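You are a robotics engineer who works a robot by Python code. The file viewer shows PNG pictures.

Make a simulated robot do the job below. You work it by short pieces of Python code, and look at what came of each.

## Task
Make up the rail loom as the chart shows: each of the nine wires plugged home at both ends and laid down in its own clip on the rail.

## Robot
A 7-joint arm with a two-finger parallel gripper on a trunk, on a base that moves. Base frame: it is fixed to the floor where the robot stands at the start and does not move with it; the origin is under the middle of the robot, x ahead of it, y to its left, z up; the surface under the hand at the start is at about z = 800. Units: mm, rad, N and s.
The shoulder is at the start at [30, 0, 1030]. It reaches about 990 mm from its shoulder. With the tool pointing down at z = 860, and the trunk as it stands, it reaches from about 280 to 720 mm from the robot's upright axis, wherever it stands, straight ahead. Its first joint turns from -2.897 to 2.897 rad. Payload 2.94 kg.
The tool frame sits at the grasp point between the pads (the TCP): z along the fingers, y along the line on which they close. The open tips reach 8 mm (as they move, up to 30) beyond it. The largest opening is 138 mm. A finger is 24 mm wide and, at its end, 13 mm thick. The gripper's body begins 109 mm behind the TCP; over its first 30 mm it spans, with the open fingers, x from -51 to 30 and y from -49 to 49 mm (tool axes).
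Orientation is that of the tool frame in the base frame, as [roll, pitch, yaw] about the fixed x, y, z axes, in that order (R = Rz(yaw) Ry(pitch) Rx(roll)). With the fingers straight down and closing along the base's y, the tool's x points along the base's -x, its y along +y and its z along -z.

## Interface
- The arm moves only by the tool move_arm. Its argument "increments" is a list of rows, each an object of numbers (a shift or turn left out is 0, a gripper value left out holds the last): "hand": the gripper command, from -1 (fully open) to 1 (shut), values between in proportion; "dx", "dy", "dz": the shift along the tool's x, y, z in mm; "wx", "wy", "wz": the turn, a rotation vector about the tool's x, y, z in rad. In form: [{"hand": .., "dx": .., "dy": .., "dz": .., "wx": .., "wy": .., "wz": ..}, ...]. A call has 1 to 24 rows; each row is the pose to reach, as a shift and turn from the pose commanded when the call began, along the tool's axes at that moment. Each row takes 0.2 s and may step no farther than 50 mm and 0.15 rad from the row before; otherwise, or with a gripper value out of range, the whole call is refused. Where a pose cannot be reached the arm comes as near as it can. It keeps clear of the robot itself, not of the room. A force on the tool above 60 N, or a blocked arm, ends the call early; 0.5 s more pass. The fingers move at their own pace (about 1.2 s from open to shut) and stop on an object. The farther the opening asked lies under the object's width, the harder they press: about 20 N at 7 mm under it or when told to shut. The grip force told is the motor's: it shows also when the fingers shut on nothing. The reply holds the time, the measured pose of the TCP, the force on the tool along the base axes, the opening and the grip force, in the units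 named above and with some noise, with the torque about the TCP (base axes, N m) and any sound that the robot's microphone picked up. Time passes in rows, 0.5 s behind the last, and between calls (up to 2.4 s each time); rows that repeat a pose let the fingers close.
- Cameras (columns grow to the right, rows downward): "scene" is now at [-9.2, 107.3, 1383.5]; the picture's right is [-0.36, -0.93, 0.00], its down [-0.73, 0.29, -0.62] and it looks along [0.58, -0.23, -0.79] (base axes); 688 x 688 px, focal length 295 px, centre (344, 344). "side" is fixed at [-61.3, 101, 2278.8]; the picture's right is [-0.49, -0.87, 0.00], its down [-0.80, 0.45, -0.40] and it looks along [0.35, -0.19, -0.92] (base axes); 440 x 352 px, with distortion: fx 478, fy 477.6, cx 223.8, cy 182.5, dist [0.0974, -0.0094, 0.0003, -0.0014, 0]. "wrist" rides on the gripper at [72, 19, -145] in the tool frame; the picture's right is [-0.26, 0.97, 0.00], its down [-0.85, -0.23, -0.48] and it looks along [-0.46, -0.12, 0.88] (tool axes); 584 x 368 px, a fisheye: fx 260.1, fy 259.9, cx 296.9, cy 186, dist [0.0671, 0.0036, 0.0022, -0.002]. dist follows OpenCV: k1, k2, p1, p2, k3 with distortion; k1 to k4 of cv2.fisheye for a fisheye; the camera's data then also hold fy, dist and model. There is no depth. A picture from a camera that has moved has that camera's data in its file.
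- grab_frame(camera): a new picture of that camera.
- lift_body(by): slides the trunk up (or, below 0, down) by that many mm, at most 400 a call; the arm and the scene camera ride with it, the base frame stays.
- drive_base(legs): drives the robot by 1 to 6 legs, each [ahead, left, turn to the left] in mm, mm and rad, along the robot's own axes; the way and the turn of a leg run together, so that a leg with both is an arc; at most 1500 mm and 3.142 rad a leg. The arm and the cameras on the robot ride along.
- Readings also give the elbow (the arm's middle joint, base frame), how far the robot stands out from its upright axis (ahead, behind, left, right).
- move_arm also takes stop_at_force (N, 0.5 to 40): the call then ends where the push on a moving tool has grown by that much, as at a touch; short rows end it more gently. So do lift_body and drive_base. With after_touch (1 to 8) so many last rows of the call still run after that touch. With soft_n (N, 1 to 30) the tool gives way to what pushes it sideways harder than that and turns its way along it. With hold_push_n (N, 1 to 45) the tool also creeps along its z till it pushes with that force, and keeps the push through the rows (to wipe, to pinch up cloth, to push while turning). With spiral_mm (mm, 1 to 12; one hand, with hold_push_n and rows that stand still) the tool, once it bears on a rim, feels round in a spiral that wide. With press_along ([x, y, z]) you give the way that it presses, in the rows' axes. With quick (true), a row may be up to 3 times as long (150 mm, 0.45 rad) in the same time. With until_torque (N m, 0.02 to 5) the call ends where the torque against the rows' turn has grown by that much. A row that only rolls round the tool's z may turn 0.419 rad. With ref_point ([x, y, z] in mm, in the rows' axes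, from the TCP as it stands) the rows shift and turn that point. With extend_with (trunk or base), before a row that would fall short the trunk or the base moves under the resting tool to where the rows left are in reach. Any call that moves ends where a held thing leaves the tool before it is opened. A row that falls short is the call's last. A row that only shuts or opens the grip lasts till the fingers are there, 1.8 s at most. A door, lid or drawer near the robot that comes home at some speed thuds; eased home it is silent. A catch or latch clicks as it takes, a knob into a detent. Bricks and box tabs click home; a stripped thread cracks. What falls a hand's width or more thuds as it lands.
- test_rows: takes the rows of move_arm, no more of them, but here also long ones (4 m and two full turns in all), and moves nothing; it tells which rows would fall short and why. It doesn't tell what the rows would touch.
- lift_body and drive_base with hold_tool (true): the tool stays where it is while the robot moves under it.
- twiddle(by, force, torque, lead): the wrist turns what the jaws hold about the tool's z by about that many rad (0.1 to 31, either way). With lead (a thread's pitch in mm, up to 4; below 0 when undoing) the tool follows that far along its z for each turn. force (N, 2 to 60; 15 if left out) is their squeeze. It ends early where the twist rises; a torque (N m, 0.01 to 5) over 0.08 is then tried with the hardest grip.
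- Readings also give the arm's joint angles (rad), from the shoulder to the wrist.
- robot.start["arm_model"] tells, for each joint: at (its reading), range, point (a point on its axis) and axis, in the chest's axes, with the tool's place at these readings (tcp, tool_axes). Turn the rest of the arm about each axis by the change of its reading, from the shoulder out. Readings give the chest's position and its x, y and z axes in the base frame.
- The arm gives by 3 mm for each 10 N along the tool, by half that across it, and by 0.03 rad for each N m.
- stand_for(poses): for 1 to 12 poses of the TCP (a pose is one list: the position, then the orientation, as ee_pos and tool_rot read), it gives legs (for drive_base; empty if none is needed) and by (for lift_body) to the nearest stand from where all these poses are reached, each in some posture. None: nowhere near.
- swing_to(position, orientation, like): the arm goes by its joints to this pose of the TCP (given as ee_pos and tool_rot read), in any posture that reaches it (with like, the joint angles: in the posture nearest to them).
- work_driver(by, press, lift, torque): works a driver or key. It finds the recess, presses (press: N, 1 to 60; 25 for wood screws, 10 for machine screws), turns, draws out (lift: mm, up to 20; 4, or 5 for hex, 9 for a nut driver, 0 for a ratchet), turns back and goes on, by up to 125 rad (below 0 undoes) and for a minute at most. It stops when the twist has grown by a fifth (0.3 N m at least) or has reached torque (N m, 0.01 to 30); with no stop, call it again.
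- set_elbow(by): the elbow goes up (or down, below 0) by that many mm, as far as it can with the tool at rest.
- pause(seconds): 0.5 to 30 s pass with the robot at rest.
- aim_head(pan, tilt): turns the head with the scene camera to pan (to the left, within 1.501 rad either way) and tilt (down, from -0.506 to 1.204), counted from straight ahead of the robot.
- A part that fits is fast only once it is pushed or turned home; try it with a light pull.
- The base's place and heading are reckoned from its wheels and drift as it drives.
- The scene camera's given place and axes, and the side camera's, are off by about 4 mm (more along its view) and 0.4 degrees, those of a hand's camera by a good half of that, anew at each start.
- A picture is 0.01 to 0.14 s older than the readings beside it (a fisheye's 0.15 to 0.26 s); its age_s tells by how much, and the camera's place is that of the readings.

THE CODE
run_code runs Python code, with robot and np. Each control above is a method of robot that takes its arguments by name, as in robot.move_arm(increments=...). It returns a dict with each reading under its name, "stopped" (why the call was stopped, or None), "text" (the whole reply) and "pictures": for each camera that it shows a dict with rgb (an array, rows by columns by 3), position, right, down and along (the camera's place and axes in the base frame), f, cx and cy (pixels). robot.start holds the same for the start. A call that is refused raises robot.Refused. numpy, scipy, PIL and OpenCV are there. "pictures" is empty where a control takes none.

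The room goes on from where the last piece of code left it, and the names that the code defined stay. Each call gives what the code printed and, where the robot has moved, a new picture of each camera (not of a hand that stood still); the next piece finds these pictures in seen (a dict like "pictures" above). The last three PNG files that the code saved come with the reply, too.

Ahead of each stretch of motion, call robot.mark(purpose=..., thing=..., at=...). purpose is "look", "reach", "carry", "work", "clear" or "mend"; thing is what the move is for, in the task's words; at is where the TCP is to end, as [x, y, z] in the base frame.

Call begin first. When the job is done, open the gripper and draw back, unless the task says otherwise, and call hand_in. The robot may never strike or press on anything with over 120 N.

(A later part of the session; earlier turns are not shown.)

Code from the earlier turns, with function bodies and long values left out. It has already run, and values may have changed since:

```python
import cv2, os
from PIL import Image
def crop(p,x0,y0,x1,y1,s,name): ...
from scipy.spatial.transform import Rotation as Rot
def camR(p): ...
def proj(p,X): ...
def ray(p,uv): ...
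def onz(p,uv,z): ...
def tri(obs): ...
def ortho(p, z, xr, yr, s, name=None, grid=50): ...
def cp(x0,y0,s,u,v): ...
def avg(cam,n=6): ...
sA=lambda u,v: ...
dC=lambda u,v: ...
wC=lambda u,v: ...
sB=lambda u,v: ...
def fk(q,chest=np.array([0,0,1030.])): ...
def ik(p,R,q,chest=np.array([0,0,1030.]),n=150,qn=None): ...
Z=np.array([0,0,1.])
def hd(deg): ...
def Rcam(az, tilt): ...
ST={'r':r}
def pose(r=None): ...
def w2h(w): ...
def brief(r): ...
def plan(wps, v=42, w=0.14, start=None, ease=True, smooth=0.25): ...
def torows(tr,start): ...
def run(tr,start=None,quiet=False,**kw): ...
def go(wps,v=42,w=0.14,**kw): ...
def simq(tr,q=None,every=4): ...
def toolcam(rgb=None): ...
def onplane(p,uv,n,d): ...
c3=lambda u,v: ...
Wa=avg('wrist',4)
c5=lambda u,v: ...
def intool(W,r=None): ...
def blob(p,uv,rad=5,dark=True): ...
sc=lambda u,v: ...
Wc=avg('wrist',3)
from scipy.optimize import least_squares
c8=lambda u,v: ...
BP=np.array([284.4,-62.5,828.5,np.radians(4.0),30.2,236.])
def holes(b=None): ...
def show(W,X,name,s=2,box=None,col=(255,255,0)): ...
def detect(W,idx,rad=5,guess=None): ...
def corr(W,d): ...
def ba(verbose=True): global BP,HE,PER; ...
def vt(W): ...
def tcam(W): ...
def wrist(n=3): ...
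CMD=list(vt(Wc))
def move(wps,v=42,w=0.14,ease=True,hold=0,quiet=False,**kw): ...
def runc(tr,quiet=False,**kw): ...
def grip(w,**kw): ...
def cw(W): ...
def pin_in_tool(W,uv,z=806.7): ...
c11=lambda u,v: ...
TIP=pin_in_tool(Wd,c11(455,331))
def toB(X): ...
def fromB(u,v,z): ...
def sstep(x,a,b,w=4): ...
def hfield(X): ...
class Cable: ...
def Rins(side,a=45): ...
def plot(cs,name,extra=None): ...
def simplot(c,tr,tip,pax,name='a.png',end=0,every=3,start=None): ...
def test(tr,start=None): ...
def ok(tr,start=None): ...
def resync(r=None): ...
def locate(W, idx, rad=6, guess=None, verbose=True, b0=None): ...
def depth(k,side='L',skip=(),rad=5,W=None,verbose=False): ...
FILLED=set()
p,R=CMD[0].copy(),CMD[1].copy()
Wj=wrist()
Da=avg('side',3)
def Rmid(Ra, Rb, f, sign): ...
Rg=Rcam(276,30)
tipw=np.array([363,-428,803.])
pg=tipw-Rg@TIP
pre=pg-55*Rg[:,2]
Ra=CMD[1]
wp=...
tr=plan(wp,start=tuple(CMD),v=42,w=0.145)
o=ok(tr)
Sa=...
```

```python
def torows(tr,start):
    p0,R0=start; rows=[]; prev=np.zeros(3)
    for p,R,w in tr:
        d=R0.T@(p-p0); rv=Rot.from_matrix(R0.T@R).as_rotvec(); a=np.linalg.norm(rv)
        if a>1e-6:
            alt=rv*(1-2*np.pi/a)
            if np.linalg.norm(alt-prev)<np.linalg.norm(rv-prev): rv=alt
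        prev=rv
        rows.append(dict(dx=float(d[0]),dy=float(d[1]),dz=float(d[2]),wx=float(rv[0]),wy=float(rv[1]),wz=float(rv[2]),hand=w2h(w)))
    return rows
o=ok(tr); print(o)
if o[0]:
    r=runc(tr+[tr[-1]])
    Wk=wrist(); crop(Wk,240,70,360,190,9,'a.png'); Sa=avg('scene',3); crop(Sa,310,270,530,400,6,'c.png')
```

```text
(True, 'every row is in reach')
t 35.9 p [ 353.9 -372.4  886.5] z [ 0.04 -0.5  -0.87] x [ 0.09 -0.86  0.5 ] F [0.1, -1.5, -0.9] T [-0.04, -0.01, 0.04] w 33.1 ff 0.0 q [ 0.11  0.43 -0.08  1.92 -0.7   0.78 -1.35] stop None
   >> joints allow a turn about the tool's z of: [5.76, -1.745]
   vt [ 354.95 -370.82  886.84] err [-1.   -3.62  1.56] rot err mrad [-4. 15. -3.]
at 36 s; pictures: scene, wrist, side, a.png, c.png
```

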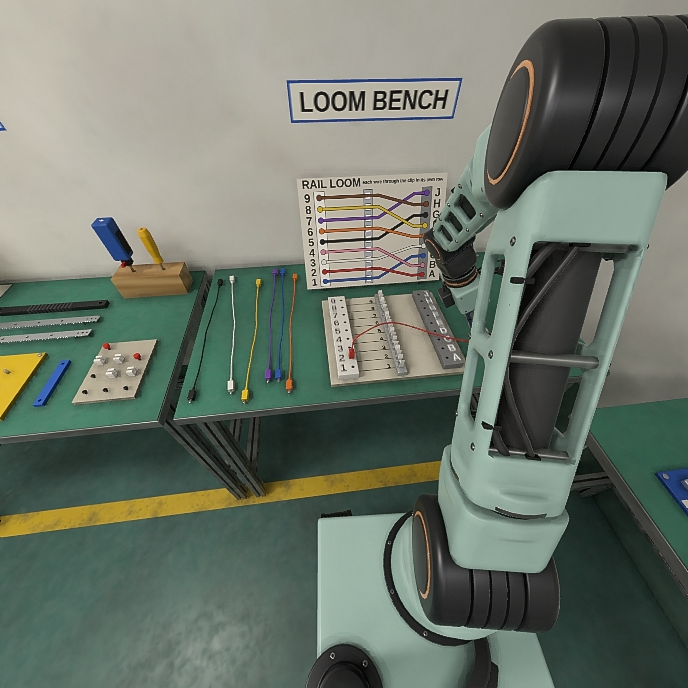

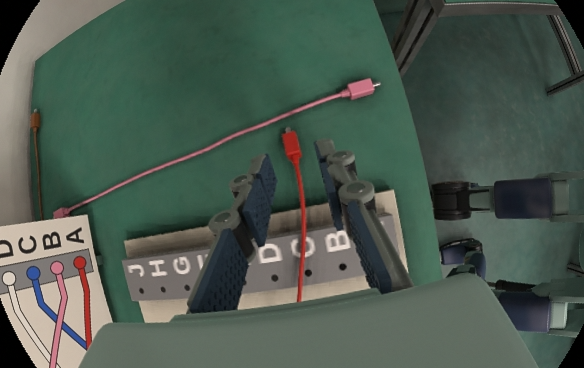

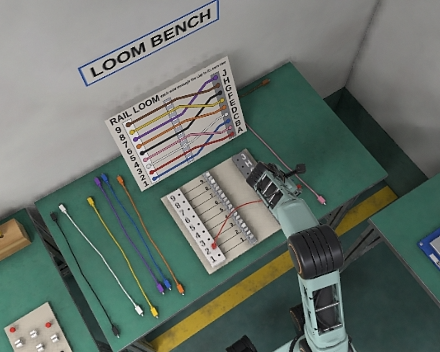

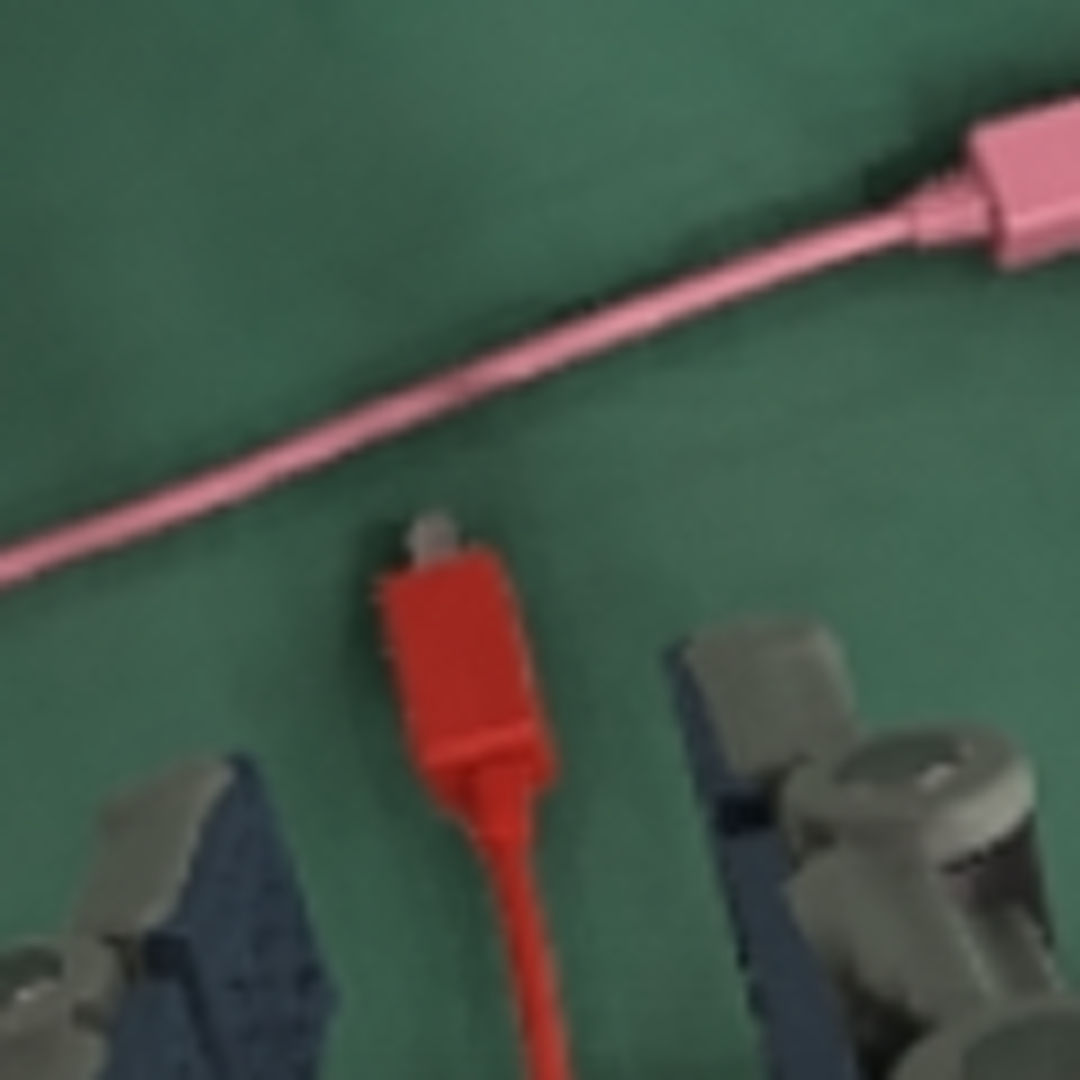

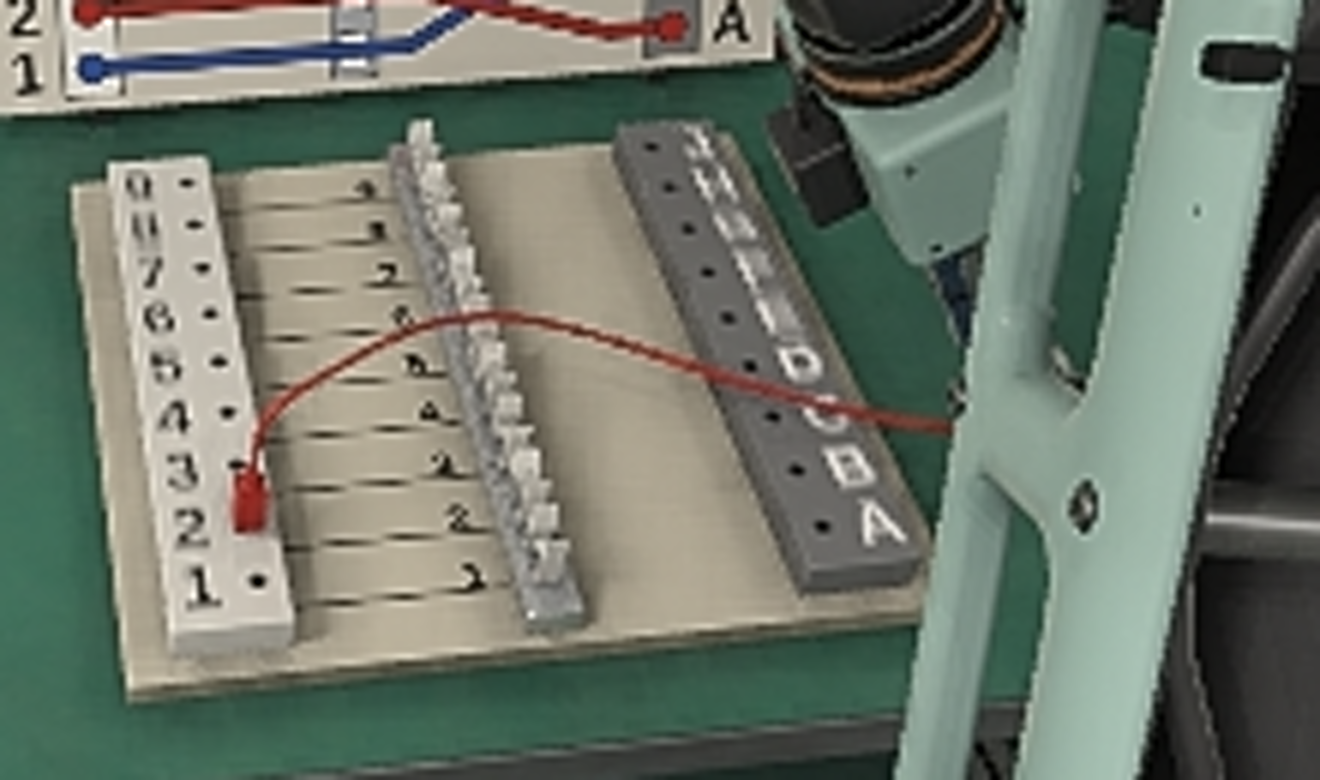

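```python
DIM=dict(w=13.5,Lb=24.,Lp=9.8,dp=5.,Lo=9.,d0=8.5,d1=5.5,dw=4.)
_an=np.linspace(0,2*np.pi,12,endpoint=False)
def ring(s,d): return np.c_[np.full(12,s),d/2*np.cos(_an),d/2*np.sin(_an)]
def parts(D=None):
    D=D or DIM; h=D['w']/2; c=0.8; a=-D['Lp']; b=a-D['Lb']
    sec=[(h,h-c),(h-c,h),(-h+c,h),(-h,h-c),(-h,-h+c),(-h+c,-h),(h-c,-h),(h,-h+c)]
    body=np.array([(s,y,z) for s in (a-c,b+c) for y,z in sec]+[(s,y*(h-c),z*(h-c)) for s in (a,b) for y in(-1,1) for z in(-1,1)])
    pin=np.r_[ring(0,1.5),ring(-1.2,D['dp']*0.75),ring(-3,D['dp']),ring(a,D['dp']*0.9)]
    boot=np.r_[ring(b,D['d0']),ring(b-D['Lo'],D['d1'])]; wire=np.r_[ring(b-D['Lo'],D['dw']),ring(b-D['Lo']-14,D['dw'])]
    return body,pin,boot,wire
def plugR(az,pit,roll): return Rot.from_euler('ZYX',[az,pit,roll],degrees=True).as_matrix()
def plugpose(x,D=None,zt=800.):
    R=plugR(*x[2:5]); b=parts(D); low=min((b[0]@R.T)[:,2].min(),(b[1]@R.T)[:,2].min())
    return np.array([x[0],x[1],zt-low]),R
def rend(W,t,R,box,D=None,S=6):
    x0,y0,x1,y1=box; out=[]
    im=np.zeros(((y1-y0)*S,(x1-x0)*S),np.uint8); pi=im.copy()
    for k,Pp in enumerate(parts(D)):
        uv=((proj(W,Pp@R.T+t)-[x0,y0]+.5)*S-.5); h=cv2.convexHull((uv*16).round().astype(np.int32))
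        cv2.fillConvexPoly(pi if k==1 else im,h,255,cv2.LINE_AA,4)
    pi=np.clip(pi.astype(int)-im,0,255)
    f=lambda a:cv2.GaussianBlur(cv2.resize(a.astype(np.float32)/255,(x1-x0,y1-y0),interpolation=cv2.INTER_AREA),(0,0),0.6)
    return f(im),f(pi)
def plugalpha(W,box,col):
    x0,y0,x1,y1=box; c=W['rgb'][y0:y1,x0:x1].astype(float)
    gm=(c[...,1]>c[...,0]*1.3)&(c[...,1]>c[...,2]*1.08); G=np.median(c[gm],0); g=G/np.linalg.norm(G)
    n=c/np.linalg.norm(c+1e-6,axis=2,keepdims=True); ang=np.degrees(np.arccos(np.clip(n@g,-1,1)))
    return c,G,gm,ang
COL=dict(red=(165,35,30),pink=(205,115,140),blue=(35,70,165),white=(205,200,190),black=(35,33,33),orange=(200,100,30),purple=(105,50,150),yellow=(210,175,35),brown=(100,55,30))
def fitplug(W,x0,col,pri=(30,30,25,8,25),D=None,name='a.png',fitdim=False,zt=800.,verbose=True):
    x0=np.array(x0,float); t,R=plugpose(x0,D,zt); uv=proj(W,np.vstack(parts(D))@R.T+t); lo=(uv.min(0)-16).astype(int); hi=(uv.max(0)+16).astype(int); box=(max(lo[0],0),max(lo[1],0),hi[0],hi[1])
    c,G,gm,ang=plugalpha(W,box,col); F=np.array(COL[col],float); g=G/np.linalg.norm(G); f_=F/np.linalg.norm(F)
    # two-colour unmixing, c = a*F + b*G
    M=np.linalg.pinv(np.c_[F,G]); ab=c@M.T; resid=np.linalg.norm(c-ab@np.c_[F,G].T,axis=2)
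    al=np.clip(ab[...,0],0,None)/np.maximum(np.clip(ab[...,0],0,None)+np.clip(ab[...,1],0,None)*1.15,1e-3)
    if col=='black': al=np.clip(1-(c[...,1]-c[...,0])/((G[1]-G[0])*0.62),0,1)*(c.mean(2)<75)
    good=(resid<14+0.06*np.linalg.norm(c,axis=2))
    nong=np.clip((ang-3)/7,0,1)
    keys=['w','Lb','Lp','dp','Lo','d0','d1','dw'] if fitdim else []
    def mk(x):
        DD=dict(D or DIM); DD.update(zip(keys,x[5:])); return DD
    # coarse shift by correlation
    a,pn=rend(W,t,R,box,D); pad=12; sc=cv2.matchTemplate(np.pad((al*good).astype(np.float32),pad),(cv2.GaussianBlur(a,(0,0),1)*1.5-cv2.GaussianBlur(a,(0,0),3)).astype(np.float32),cv2.TM_CCORR)
    iy,ix=np.unravel_index(sc.argmax(),sc.shape); cen=t+R@[-22,0,0]; sh=onz(W,proj(W,cen)[0]+[ix-pad,iy-pad],cen[2])-cen; x=x0.copy(); x[:2]+=sh[:2]
    x=np.r_[x,[DIM[k] for k in keys]]
    for it in range(3):
        t,R=plugpose(x,mk(x),zt); a,pn=rend(W,t,R,box,mk(x)); near=cv2.dilate(((a+pn)>0.3).astype(np.uint8),np.ones((7,7) if it==0 else (5,5),np.uint8))>0
        ax=proj(W,[t+R@[-54,0,0],t])-box[:2]; d=(ax[1]-ax[0])/np.linalg.norm(ax[1]-ax[0]); yy,xx=np.mgrid[:a.shape[0],:a.shape[1]]; s=(xx-ax[0,0])*d[0]+(yy-ax[0,1])*d[1]; near&=s>1
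        pz=cv2.dilate((pn>0.15).astype(np.uint8),np.ones((3,3),np.uint8))>0; m1=near&good&~(pz&(col in('white','black'))); m2=pz&near
        def f(x):
            t,R=plugpose(x,mk(x),zt); a,pn=rend(W,t,R,box,mk(x))
            return np.r_[(a-al)[m1&~pz]/0.15,(a+pn-np.maximum(nong*0.9,al))[m2]/0.2,(x[:5]-x0)/pri*1.5]
        h=np.r_[0.25,0.25,0.7,2,3,[0.25]*len(keys)]
        def jac(x): return np.array([(f(x+e)-f(x-e))/(2*e.sum()) for e in np.diag(h)]).T
        s_=least_squares(f,x,jac=jac,x_scale=h,loss='soft_l1',max_nfev=12); x=s_.x
    t,R=plugpose(x,mk(x),zt)
    if verbose: print('plug tip',t,'az,pitch,roll',x[2:5],'dims',x[5:],'cost',round(s_.cost/len(s_.fun),2))
    if name:
        S=10; im=cv2.resize(W['rgb'][box[1]:box[3],box[0]:box[2]],None,fx=S,fy=S,interpolation=cv2.INTER_CUBIC)
        for Pp in parts(mk(x)):
            uv=((proj(W,Pp@R.T+t)-box[:2]+.5)*S-.5); cv2.polylines(im,[cv2.convexHull(uv.round().astype(np.int32))],True,(0,255,255),1)
        Image.fromarray(im).save(name)
    return t,R,x
fitplug(Wc,[290,-406,180,0,0],'red',pri=(30,30,25,0.3,0.3),fitdim=True,name='a.png')
fitplug(Wa,[290,-406,180,0,0],'red',pri=(30,30,25,0.3,0.3),fitdim=True,name=None)
fitplug(Wa,[290,-406,180,8,0],'red',pri=(30,30,25,20,20),name=None)
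t,R,x=fitplug(Wk,[363,-428,276,15,0],'red',pri=(30,30,25,20,20),name='b.png')
```

```text
plug tip [ 290.7  -406.72  805.9 ] az,pitch,roll [180.26  -0.04  -0.01] dims [11.76 23.59  9.76  5.45 15.48  8.62  2.66  3.32] cost 0.67
plug tip [ 292.41 -406.49  806.  ] az,pitch,roll [179.59   0.02  -0.03] dims [12.01 23.33  8.4   5.65 13.91  9.72  2.12  2.84] cost 0.57
plug tip [ 292.42 -406.7   805.47] az,pitch,roll [181.12   9.89   6.78] dims [] cost 0.65
plug tip [ 366.46 -428.29  802.24] az,pitch,roll [278.37  24.24   4.86] dims [] cost 0.35
at 36 s; pictures: a.png, b.png
```

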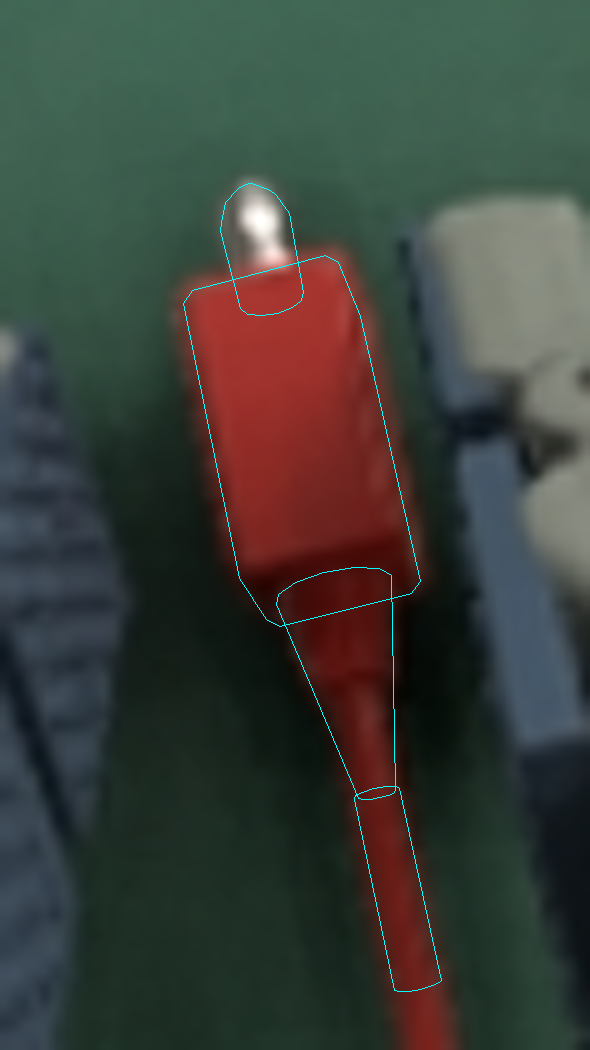

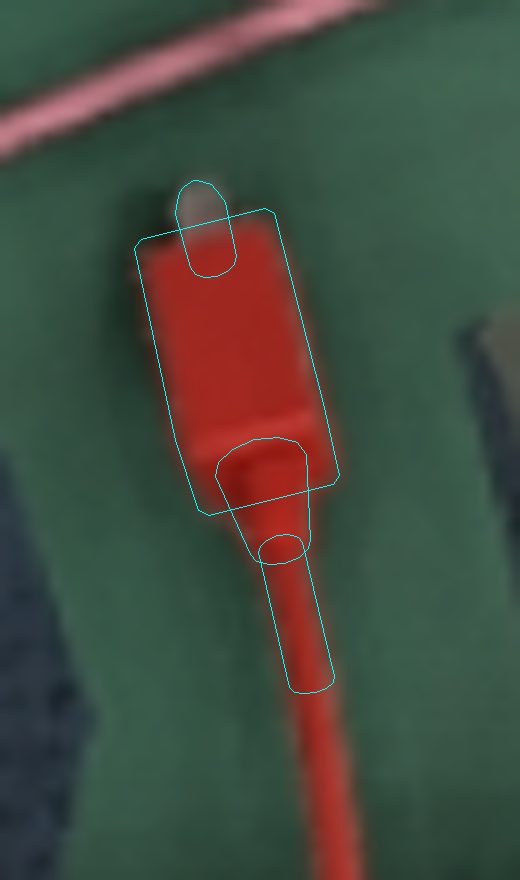

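```python
DIM=dict(w=12.5,Lb=23.6,Lp=9.4,dp=5.2,Lo=9.,d0=8.,d1=4.8,dw=3.4)
from scipy.ndimage import map_coordinates
def register(W,rad=2,idx=None,pre=None,verbose=False):
    # correct a camera's pose by the sockets that it sees
    c0=corr(W,pre) if pre is not None else W
    Hs=holes(); G=proj(c0,Hs); o={}; g=W['rgb'].astype(float).mean(2)
    for i in (idx if idx is not None else range(18)):
        if i in FILLED or not(rad+3<G[i,0]<g.shape[1]-rad-4 and rad+3<G[i,1]<g.shape[0]-rad-4): continue
        u=blob(W,G[i],rad)
        if u is None or not np.isfinite(u).all(): continue
        a=np.arange(8)*np.pi/4; rg=map_coordinates(g,[u[1]+(rad+.5)*np.sin(a),u[0]+(rad+.5)*np.cos(a)],order=1); ce=map_coordinates(g,[[u[1]],[u[0]]],order=1)[0]
        if ce<0.8*np.sort(rg)[1] and np.median(rg)>55: o[i]=u
    if len(o)<2: 
        if verbose: print('no holes')
        return c0,np.zeros(6)
    ii=list(o); U=np.array([o[i] for i in ii]); ps=(2,0.004) if W.get('model')=='fisheye' else (3,0.006)
    f=lambda d:np.r_[((proj(corr(c0,d),Hs[ii])-U)/0.25).ravel(),d[:3]/ps[0],d[3:]/ps[1]]
    s=least_squares(f,np.zeros(6),x_scale=[1,1,1,.003,.003,.003],loss='cauchy',f_scale=2)
    if verbose: print('reg',ii,s.x[:3],s.x[3:]*1000,np.linalg.norm(proj(corr(c0,s.x),Hs[ii])-U,axis=1).round(1))
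    return corr(c0,s.x),s.x+(pre if pre is not None else 0)
BP[:]=[282.2,-69.5,831.3,np.radians(3.9),30,230]; ex=hd(np.degrees(BP[3])); ey=np.cross(Z,ex); O=BP[:3].copy(); H=holes(); BAZ=np.degrees(BP[3])
Sr,SPRE=register(Sa,2,verbose=True); Sr,SPRE=register(Sa,2,pre=SPRE,verbose=True)
# side camera: start from the known shift
Dn=avg('side',3); sh=proj(Da,H[12]+[-9,-5,0])[0]-proj(Da,H[12])[0]; DPRE=np.r_[0,0,0,sh[1]/478,-sh[0]/478,0]
print(sh,proj(corr(Da,DPRE),H[12])-proj(Da,H[12]))
Dr,DPRE=register(Da,2,pre=DPRE,verbose=True); Dr,DPRE=register(Da,2,pre=DPRE,verbose=True)
def ridge(W,uv,nrm,F,r,wpx):
    s=np.arange(-r-wpx-1.5,r+wpx+1.51,0.5); pts=uv+s[:,None]*nrm; h,w=W['rgb'].shape[:2]
    if pts.min()<1 or pts[:,0].max()>w-2 or pts[:,1].max()>h-2: return None
    c=np.stack([map_coordinates(W['f32'][k],[pts[:,1],pts[:,0]],order=1) for k in range(3)],1); k=int(round((wpx/2+1.3)/0.5)); sc=np.zeros(len(s))
    for i in range(k,len(s)-k):
        if abs(s[i])>r: continue
        q=[]
        for bg in (c[i-k],c[i+k]):
            d=c[i]-bg; best=0
            for sh in (0.6,0.85,1.1):
                e=F*sh-bg; ne=np.linalg.norm(e)
                if ne<25: continue
                a=d@e/ne**2; rs=np.linalg.norm(d-a*e)/ne; best=max(best,(min(a,1)-max(a-1.2,0)-2*rs)*min(1,np.linalg.norm(d)/25))
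            q.append(best)
        sc[i]=min(q)
    sw=sc*(1-0.3*(s/r)**2); i=sw.argmax()
    if sc[i]<0.22: return None
    j=slice(max(i-k,0),i+k+1); return (s[j]*sc[j]).sum()/sc[j].sum(),sc[i]
def trace(views,X0,col,fix=None,rs=(14,9,5,3,2.5),sm=0.25,pr=25,name=None,s=3):
    X0=np.array(X0,float); X=X0.copy(); n=len(X); F=np.array(COL[col],float)
    for W in views:
        if 'f32' not in W or W.get('f32id')!=id(W['rgb']): W['f32']=[W['rgb'][...,k].astype(np.float32) for k in range(3)]; W['f32id']=id(W['rgb'])
    D3=np.diff(np.eye(n),3,axis=0); D2=np.diff(np.eye(n),2,axis=0)
    for rmm in rs:
        A=[];b=[];cnt=np.zeros((len(views),n),int); T=np.gradient(X,axis=0); T/=np.linalg.norm(T,axis=1)[:,None]
        for vi,W in enumerate(views):
            uv=proj(W,X); J=np.stack([proj(W,X+e)-uv for e in np.eye(3)],2); tt=np.einsum('nij,nj->ni',J,T); k=W['f']/np.linalg.norm(X-W['position'],axis=1)
            for i in range(n):
                if np.linalg.norm(tt[i])<0.25*k[i]: continue
                nr=np.array([-tt[i,1],tt[i,0]])/np.linalg.norm(tt[i]); q=ridge(W,uv[i],nr,F,max(rmm*k[i],1.5),3.6*k[i])
                if q is None: continue
                g=nr@J[i]; sg=max(0.3,0.6*k[i]); wgt=1/sg/np.sqrt(1+(q[0]/(0.5*max(rmm*k[i],1.5)))**2); row=np.zeros((n,3)); row[i]=g; A.append(row.ravel()*wgt); b.append(q[0]*wgt); cnt[vi,i]=1
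        A=np.array(A).reshape(-1,3*n); b=np.array(b); smm=sm*(0.4 if rmm>6 else 1); E=(X-X0)
        K3=np.kron(D3,np.eye(3))/smm; K2=np.kron(D2,np.eye(3))/(smm*5); Tt=np.zeros((n,3*n))
        for i in range(n): Tt[i,3*i:3*i+3]=T[i]/2
        A=np.r_[A,K3,K2,np.eye(3*n)/pr,Tt]; b=np.r_[b,-K3@E.ravel(),-K2@E.ravel(),-E.ravel()/pr,np.zeros(n)]
        for i,p in (fix or {}).items():
            row=np.zeros((3,3*n)); row[:,3*(i%n):3*(i%n)+3]=np.eye(3)*2; A=np.r_[A,row]; b=np.r_[b,(p-X[i])*2]
        X=X+np.linalg.lstsq(A,b,rcond=None)[0].reshape(n,3)
    if name: overlay(views,X,name)
    return X,cnt
def overlay(views,X,name,hpx=560):
    ims=[]
    for W in views:
        uv=proj(W,X); h,w=W['rgb'].shape[:2]; lo=np.clip(uv.min(0)-12,0,[w-30,h-30]).astype(int); hi=np.clip(uv.max(0)+12,lo+24,[w,h]).astype(int)
        s=min(hpx/(hi[1]-lo[1]),900/(hi[0]-lo[0]),7); im=show(W,X,None,s,(lo[0],lo[1],hi[0],hi[1]),col=(0,255,255)); ims.append(im)
    rows=[]; cur=[]
    for im in ims:
        if cur and sum(i.shape[1] for i in cur)+im.shape[1]>1500: rows.append(cur); cur=[]
        cur.append(im)
    rows.append(cur); rows=[np.hstack([np.pad(i,((0,max(j.shape[0] for j in r)-i.shape[0]),(0,4),(0,0))) for i in r]) for r in rows]
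    Image.fromarray(np.vstack([np.pad(r,((0,4),(0,max(j.shape[1] for j in rows)-r.shape[1]),(0,0))) for r in rows])).save(name)
def resamp(pts,n):
    pts=np.array(pts,float); d=np.r_[0,np.cumsum(np.linalg.norm(np.diff(pts,axis=0),axis=1))]
    from scipy.interpolate import CubicSpline
    q=CubicSpline(d,pts)(np.linspace(0,d[-1],400)); d=np.r_[0,np.cumsum(np.linalg.norm(np.diff(q,axis=0),axis=1))]; t=np.linspace(0,d[-1],n)
    return np.array([np.interp(t,d,q[:,k]) for k in range(3)]).T
X0=resamp([H[1]+[0,0,-9],H[1]+[0,0,12],H[1]+[0,0,33],H[1]+[6,-15,65],(345,-140,910),(365,-200,885),(362,-300,842),(361,-390,817),(366,-428,802)],47)
X,cnt=trace([Sr,Dr,Wk],X0,'red',fix={0:H[1]+[0,0,-9],2:H[1]+[0,0,10],-1:t},name='a.png'); print(np.c_[X,cnt.T][::2].round(1)); print(np.linalg.norm(np.diff(X,axis=0),axis=1).sum())
```

```text
reg [0, 3, 4, 5, 6, 7, 8, 9, 10, 11, 12, 13, 14, 15, 16, 17] [-0.02 -0.7   0.  ] [-1.6   5.43 -0.24] [0.1 0.1 0.1 0.  0.1 0.  0.2 0.  0.  0.1 0.  0.1 0.1 0.1 0.1 0.1]
reg [0, 3, 4, 5, 6, 7, 8, 9, 10, 11, 12, 13, 14, 15, 16, 17] [-0.57 -0.45  0.05] [-0.59  0.72 -0.07] [0.1 0.1 0.  0.  0.1 0.  0.1 0.  0.  0.1 0.  0.1 0.1 0.1 0.1 0.1]
[2.74 1.54] [[2.77 1.55]]
reg [0, 2, 3, 4, 5, 6, 7, 8, 9, 10, 11, 12, 13, 14, 15, 16, 17] [0.52 0.12 0.54] [-1.79  3.48  2.11] [0.2 0.1 0.1 0.1 0.  0.1 0.  0.1 0.1 0.1 0.1 0.1 0.1 0.  0.  0.1 0. ]
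reg [0, 2, 3, 4, 5, 6, 7, 8, 9, 10, 11, 12, 13, 14, 15, 16, 17] [ 0.03 -0.09  0.2 ] [-0.07 -0.02  0.13] [0.2 0.1 0.1 0.1 0.  0.1 0.  0.1 0.1 0.1 0.1 0.1 0.1 0.  0.  0.1 0. ]
[[ 312.3  -67.1  822.2    0.     1.     0. ]
 [ 312.4  -67.9  841.5    1.     1.     0. ]
 [ 312.6  -67.8  860.9    1.     0.     0. ]
 [ 314.8  -72.4  879.2    1.     0.     0. ]
 [ 319.6  -82.6  893.2    1.     1.     0. ]
 [ 327.3  -97.3  900.4    1.     1.     0. ]
 [ 337.3 -113.7  901.7    1.     1.     0. ]
 [ 348.2 -130.1  899.7    1.     1.     0. ]
 [ 358.2 -146.6  895.3    1.     0.     0. ]
 [ 366.3 -163.5  889.1    1.     1.     0. ]
 [ 372.1 -180.7  881.6    1.     0.     0. ]
 [ 375.4 -198.5  873.5    1.     1.     0. ]
 [ 376.3 -217.   865.5    1.     1.     0. ]
 [ 375.4 -236.   857.7    1.     1.     0. ]
 [ 373.2 -255.3  850.2    1.     1.     0. ]
 [ 370.4 -274.5  843.2    1.     0.     1. ]
 [ 367.1 -293.8  837.1    1.     0.     1. ]
 [ 363.6 -313.1  831.9    1.     1.     1. ]
 [ 361.1 -332.5  827.3    1.     0.     1. ]
 [ 359.8 -351.9  822.9    0.     0.     1. ]
 [ 359.8 -371.3  818.3    1.     0.     1. ]
 [ 360.5 -390.8  813.3    0.     0.     1. ]
 [ 362.2 -409.9  807.9    0.     1.     0. ]
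 [ 366.1 -428.3  802.1    0.     0.     0. ]]
454.96205315593596
at 36 s; pictures: a.png
```

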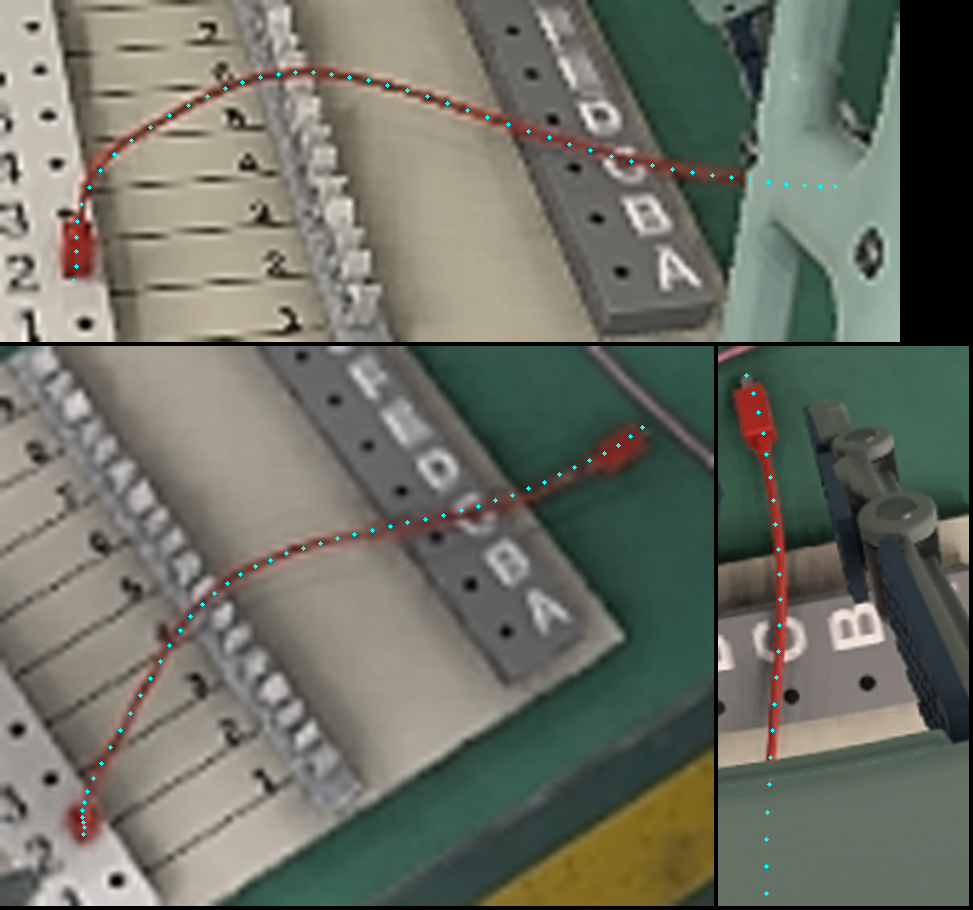

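```python
TIP1=TIP.copy(); TIPD=np.array([13.3,-0.66,45.4])
resync()
t,R,x=fitplug(Wk,[366,-428,278,19,0],'red',pri=(30,30,25,1,10),name=None)
Rg=Rcam(x[2],45-19); pg=t-Rg@TIPD; print(pg)
robot.mark(purpose='reach',thing='red wire, second plug',at=pg.tolist())
r=move([(pg-18*Rg[:,2],Rg,28),(pg,Rg,25)],v=20,hold=1)
Wl=wrist(); t,R,x=fitplug(Wl,x,'red',pri=(30,30,25,1,10),name=None); p,R_=vt(Wl); print('tip in tool',R_.T@(t-p))
crop(Wl,250,110,350,210,8,'a.png')
```

```text
plug tip [ 366.49 -428.37  802.51] az,pitch,roll [277.88  20.05   1.52] dims [] cost 0.25
[ 361.46 -396.9   837.48]
t 37.5 p [ 361.3 -396.1  838.6] z [ 0.06 -0.43 -0.9 ] x [ 0.12 -0.89  0.44] F [0.4, 0.6, 0.1] T [0.01, -0.01, 0.0] w 24.6 ff 0.1 q [ 0.22  0.52 -0.07  1.9  -0.67  0.64 -1.44] stop None
   >> joints allow a turn about the tool's z of: [5.934, -1.745]
   vt [ 361.77 -396.95  839.04] err [ 0.31 -0.05  1.55] rot err mrad [ 2. -2. -3.]
plug tip [ 365.92 -428.65  802.82] az,pitch,roll [277.06  19.61   4.18] dims [] cost 0.37
tip in tool [12.94  0.24 46.54]
at 38 s; pictures: scene, wrist, side, a.png
```

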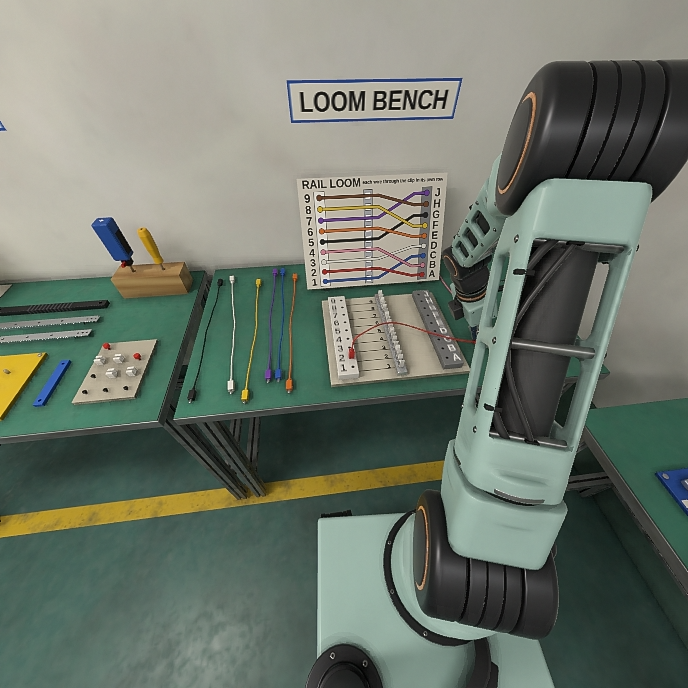

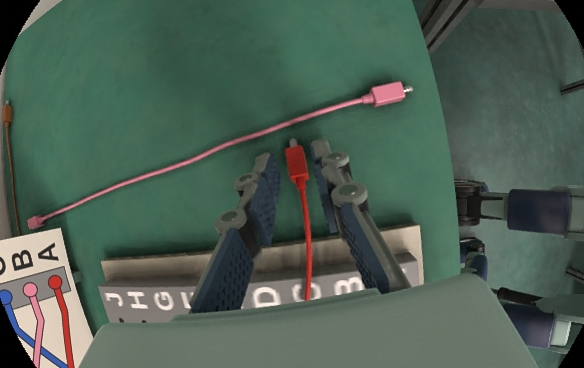

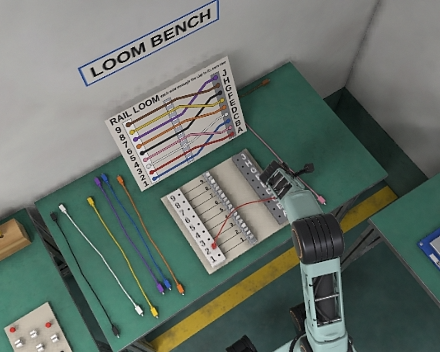

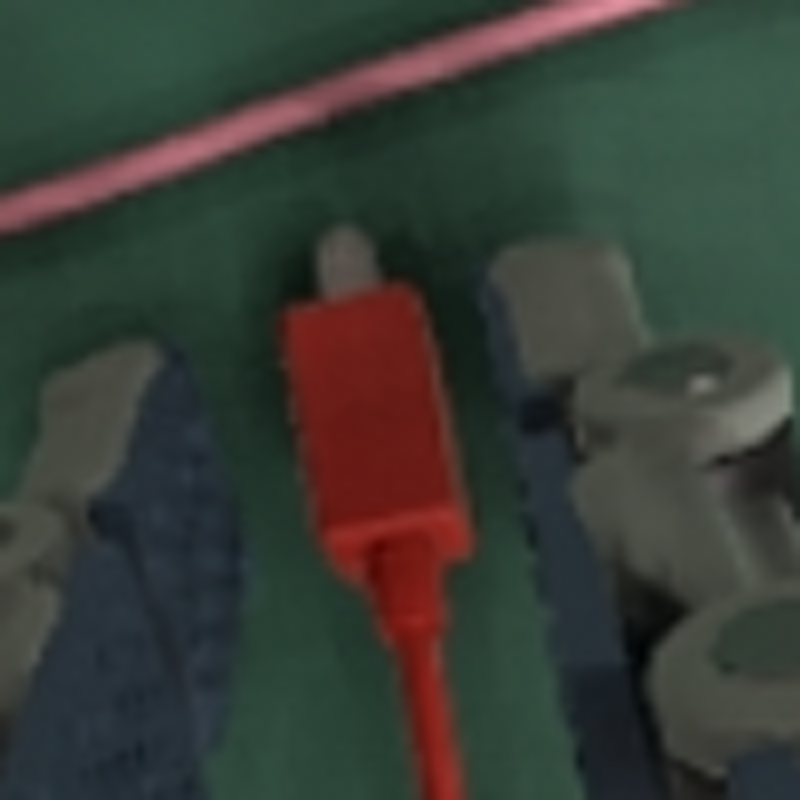

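```python
TIP=R_.T@(t-p); TIP[1]=-0.66; PAX=R_.T@R[:,0]; PAX[1]=0; PAX/=np.linalg.norm(PAX); print(TIP,PAX)
r=grip(0); Wm=wrist(); crop(Wm,250,110,350,210,6,'b.png')
RR_=Rins('R'); pin=H[9]-RR_@TIP; p0=CMD[0].copy()
wp=[(p0+[-3,5,35],Rcam(277,18)),(np.array([330,-365,915.]),Rcam(275,-15)),(pin+[2,-4,45],Rcam(274,-42)),(pin+[0,0,14],RR_)]
tr=plan(wp,start=tuple(CMD),v=30,w=0.12); o=ok(tr+[(pin+[0,0,-15],RR_,0)]); print(o,len(tr))
robot.mark(purpose='carry',thing='red wire, second plug to socket A',at=pin.tolist())
if o[0] and r['width']>10:
    r=runc(tr+[tr[-1]])
    Wn=wrist(); show(Wn,np.r_[holes(),[vt(Wn)[0]+vt(Wn)[1]@TIP]],'a.png',2.5); Sa=avg('scene',3); crop(Sa,310,230,530,400,5,'c.png')
```

```text
[12.94 -0.66 46.54] [0.7  0.   0.71]
t 38.1 p [ 361.2 -396.2  838.6] z [ 0.06 -0.43 -0.9 ] x [ 0.12 -0.89  0.44] F [0.7, -0.7, 0.8] T [-0.02, 0.02, 0.01] w 13.2 ff 19.9 q [ 0.22  0.52 -0.07  1.9  -0.67  0.64 -1.44] stop None
   >> mean force: [-0.1, 0.25, -0.05]
   >> joints allow a turn about the tool's z of: [5.934, -1.745]
   vt [ 361.68 -396.95  839.04] err [ 0.22 -0.05  1.55] rot err mrad [ 2. -2. -3.]
(True, 'every row is in reach') 13
t 41.2 p [ 297.8 -322.8  889. ] z [-0.04  0.71 -0.7 ] x [ 0.05 -0.7  -0.71] F [-0.2, -0.3, -0.3] T [0.02, -0.02, 0.02] w 13.2 ff 20.1 q [ 0.96  0.73  0.34  1.57  0.36  1.42 -2.43] stop None
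   >> joints allow a turn about the tool's z of: [5.934, -1.745]
   vt [ 299.05 -323.07  889.05] err [ 0.25 -0.35  1.69] rot err mrad [ 4. -6. -3.]
at 41 s; pictures: scene, wrist, side, b.png, a.png, c.png
```

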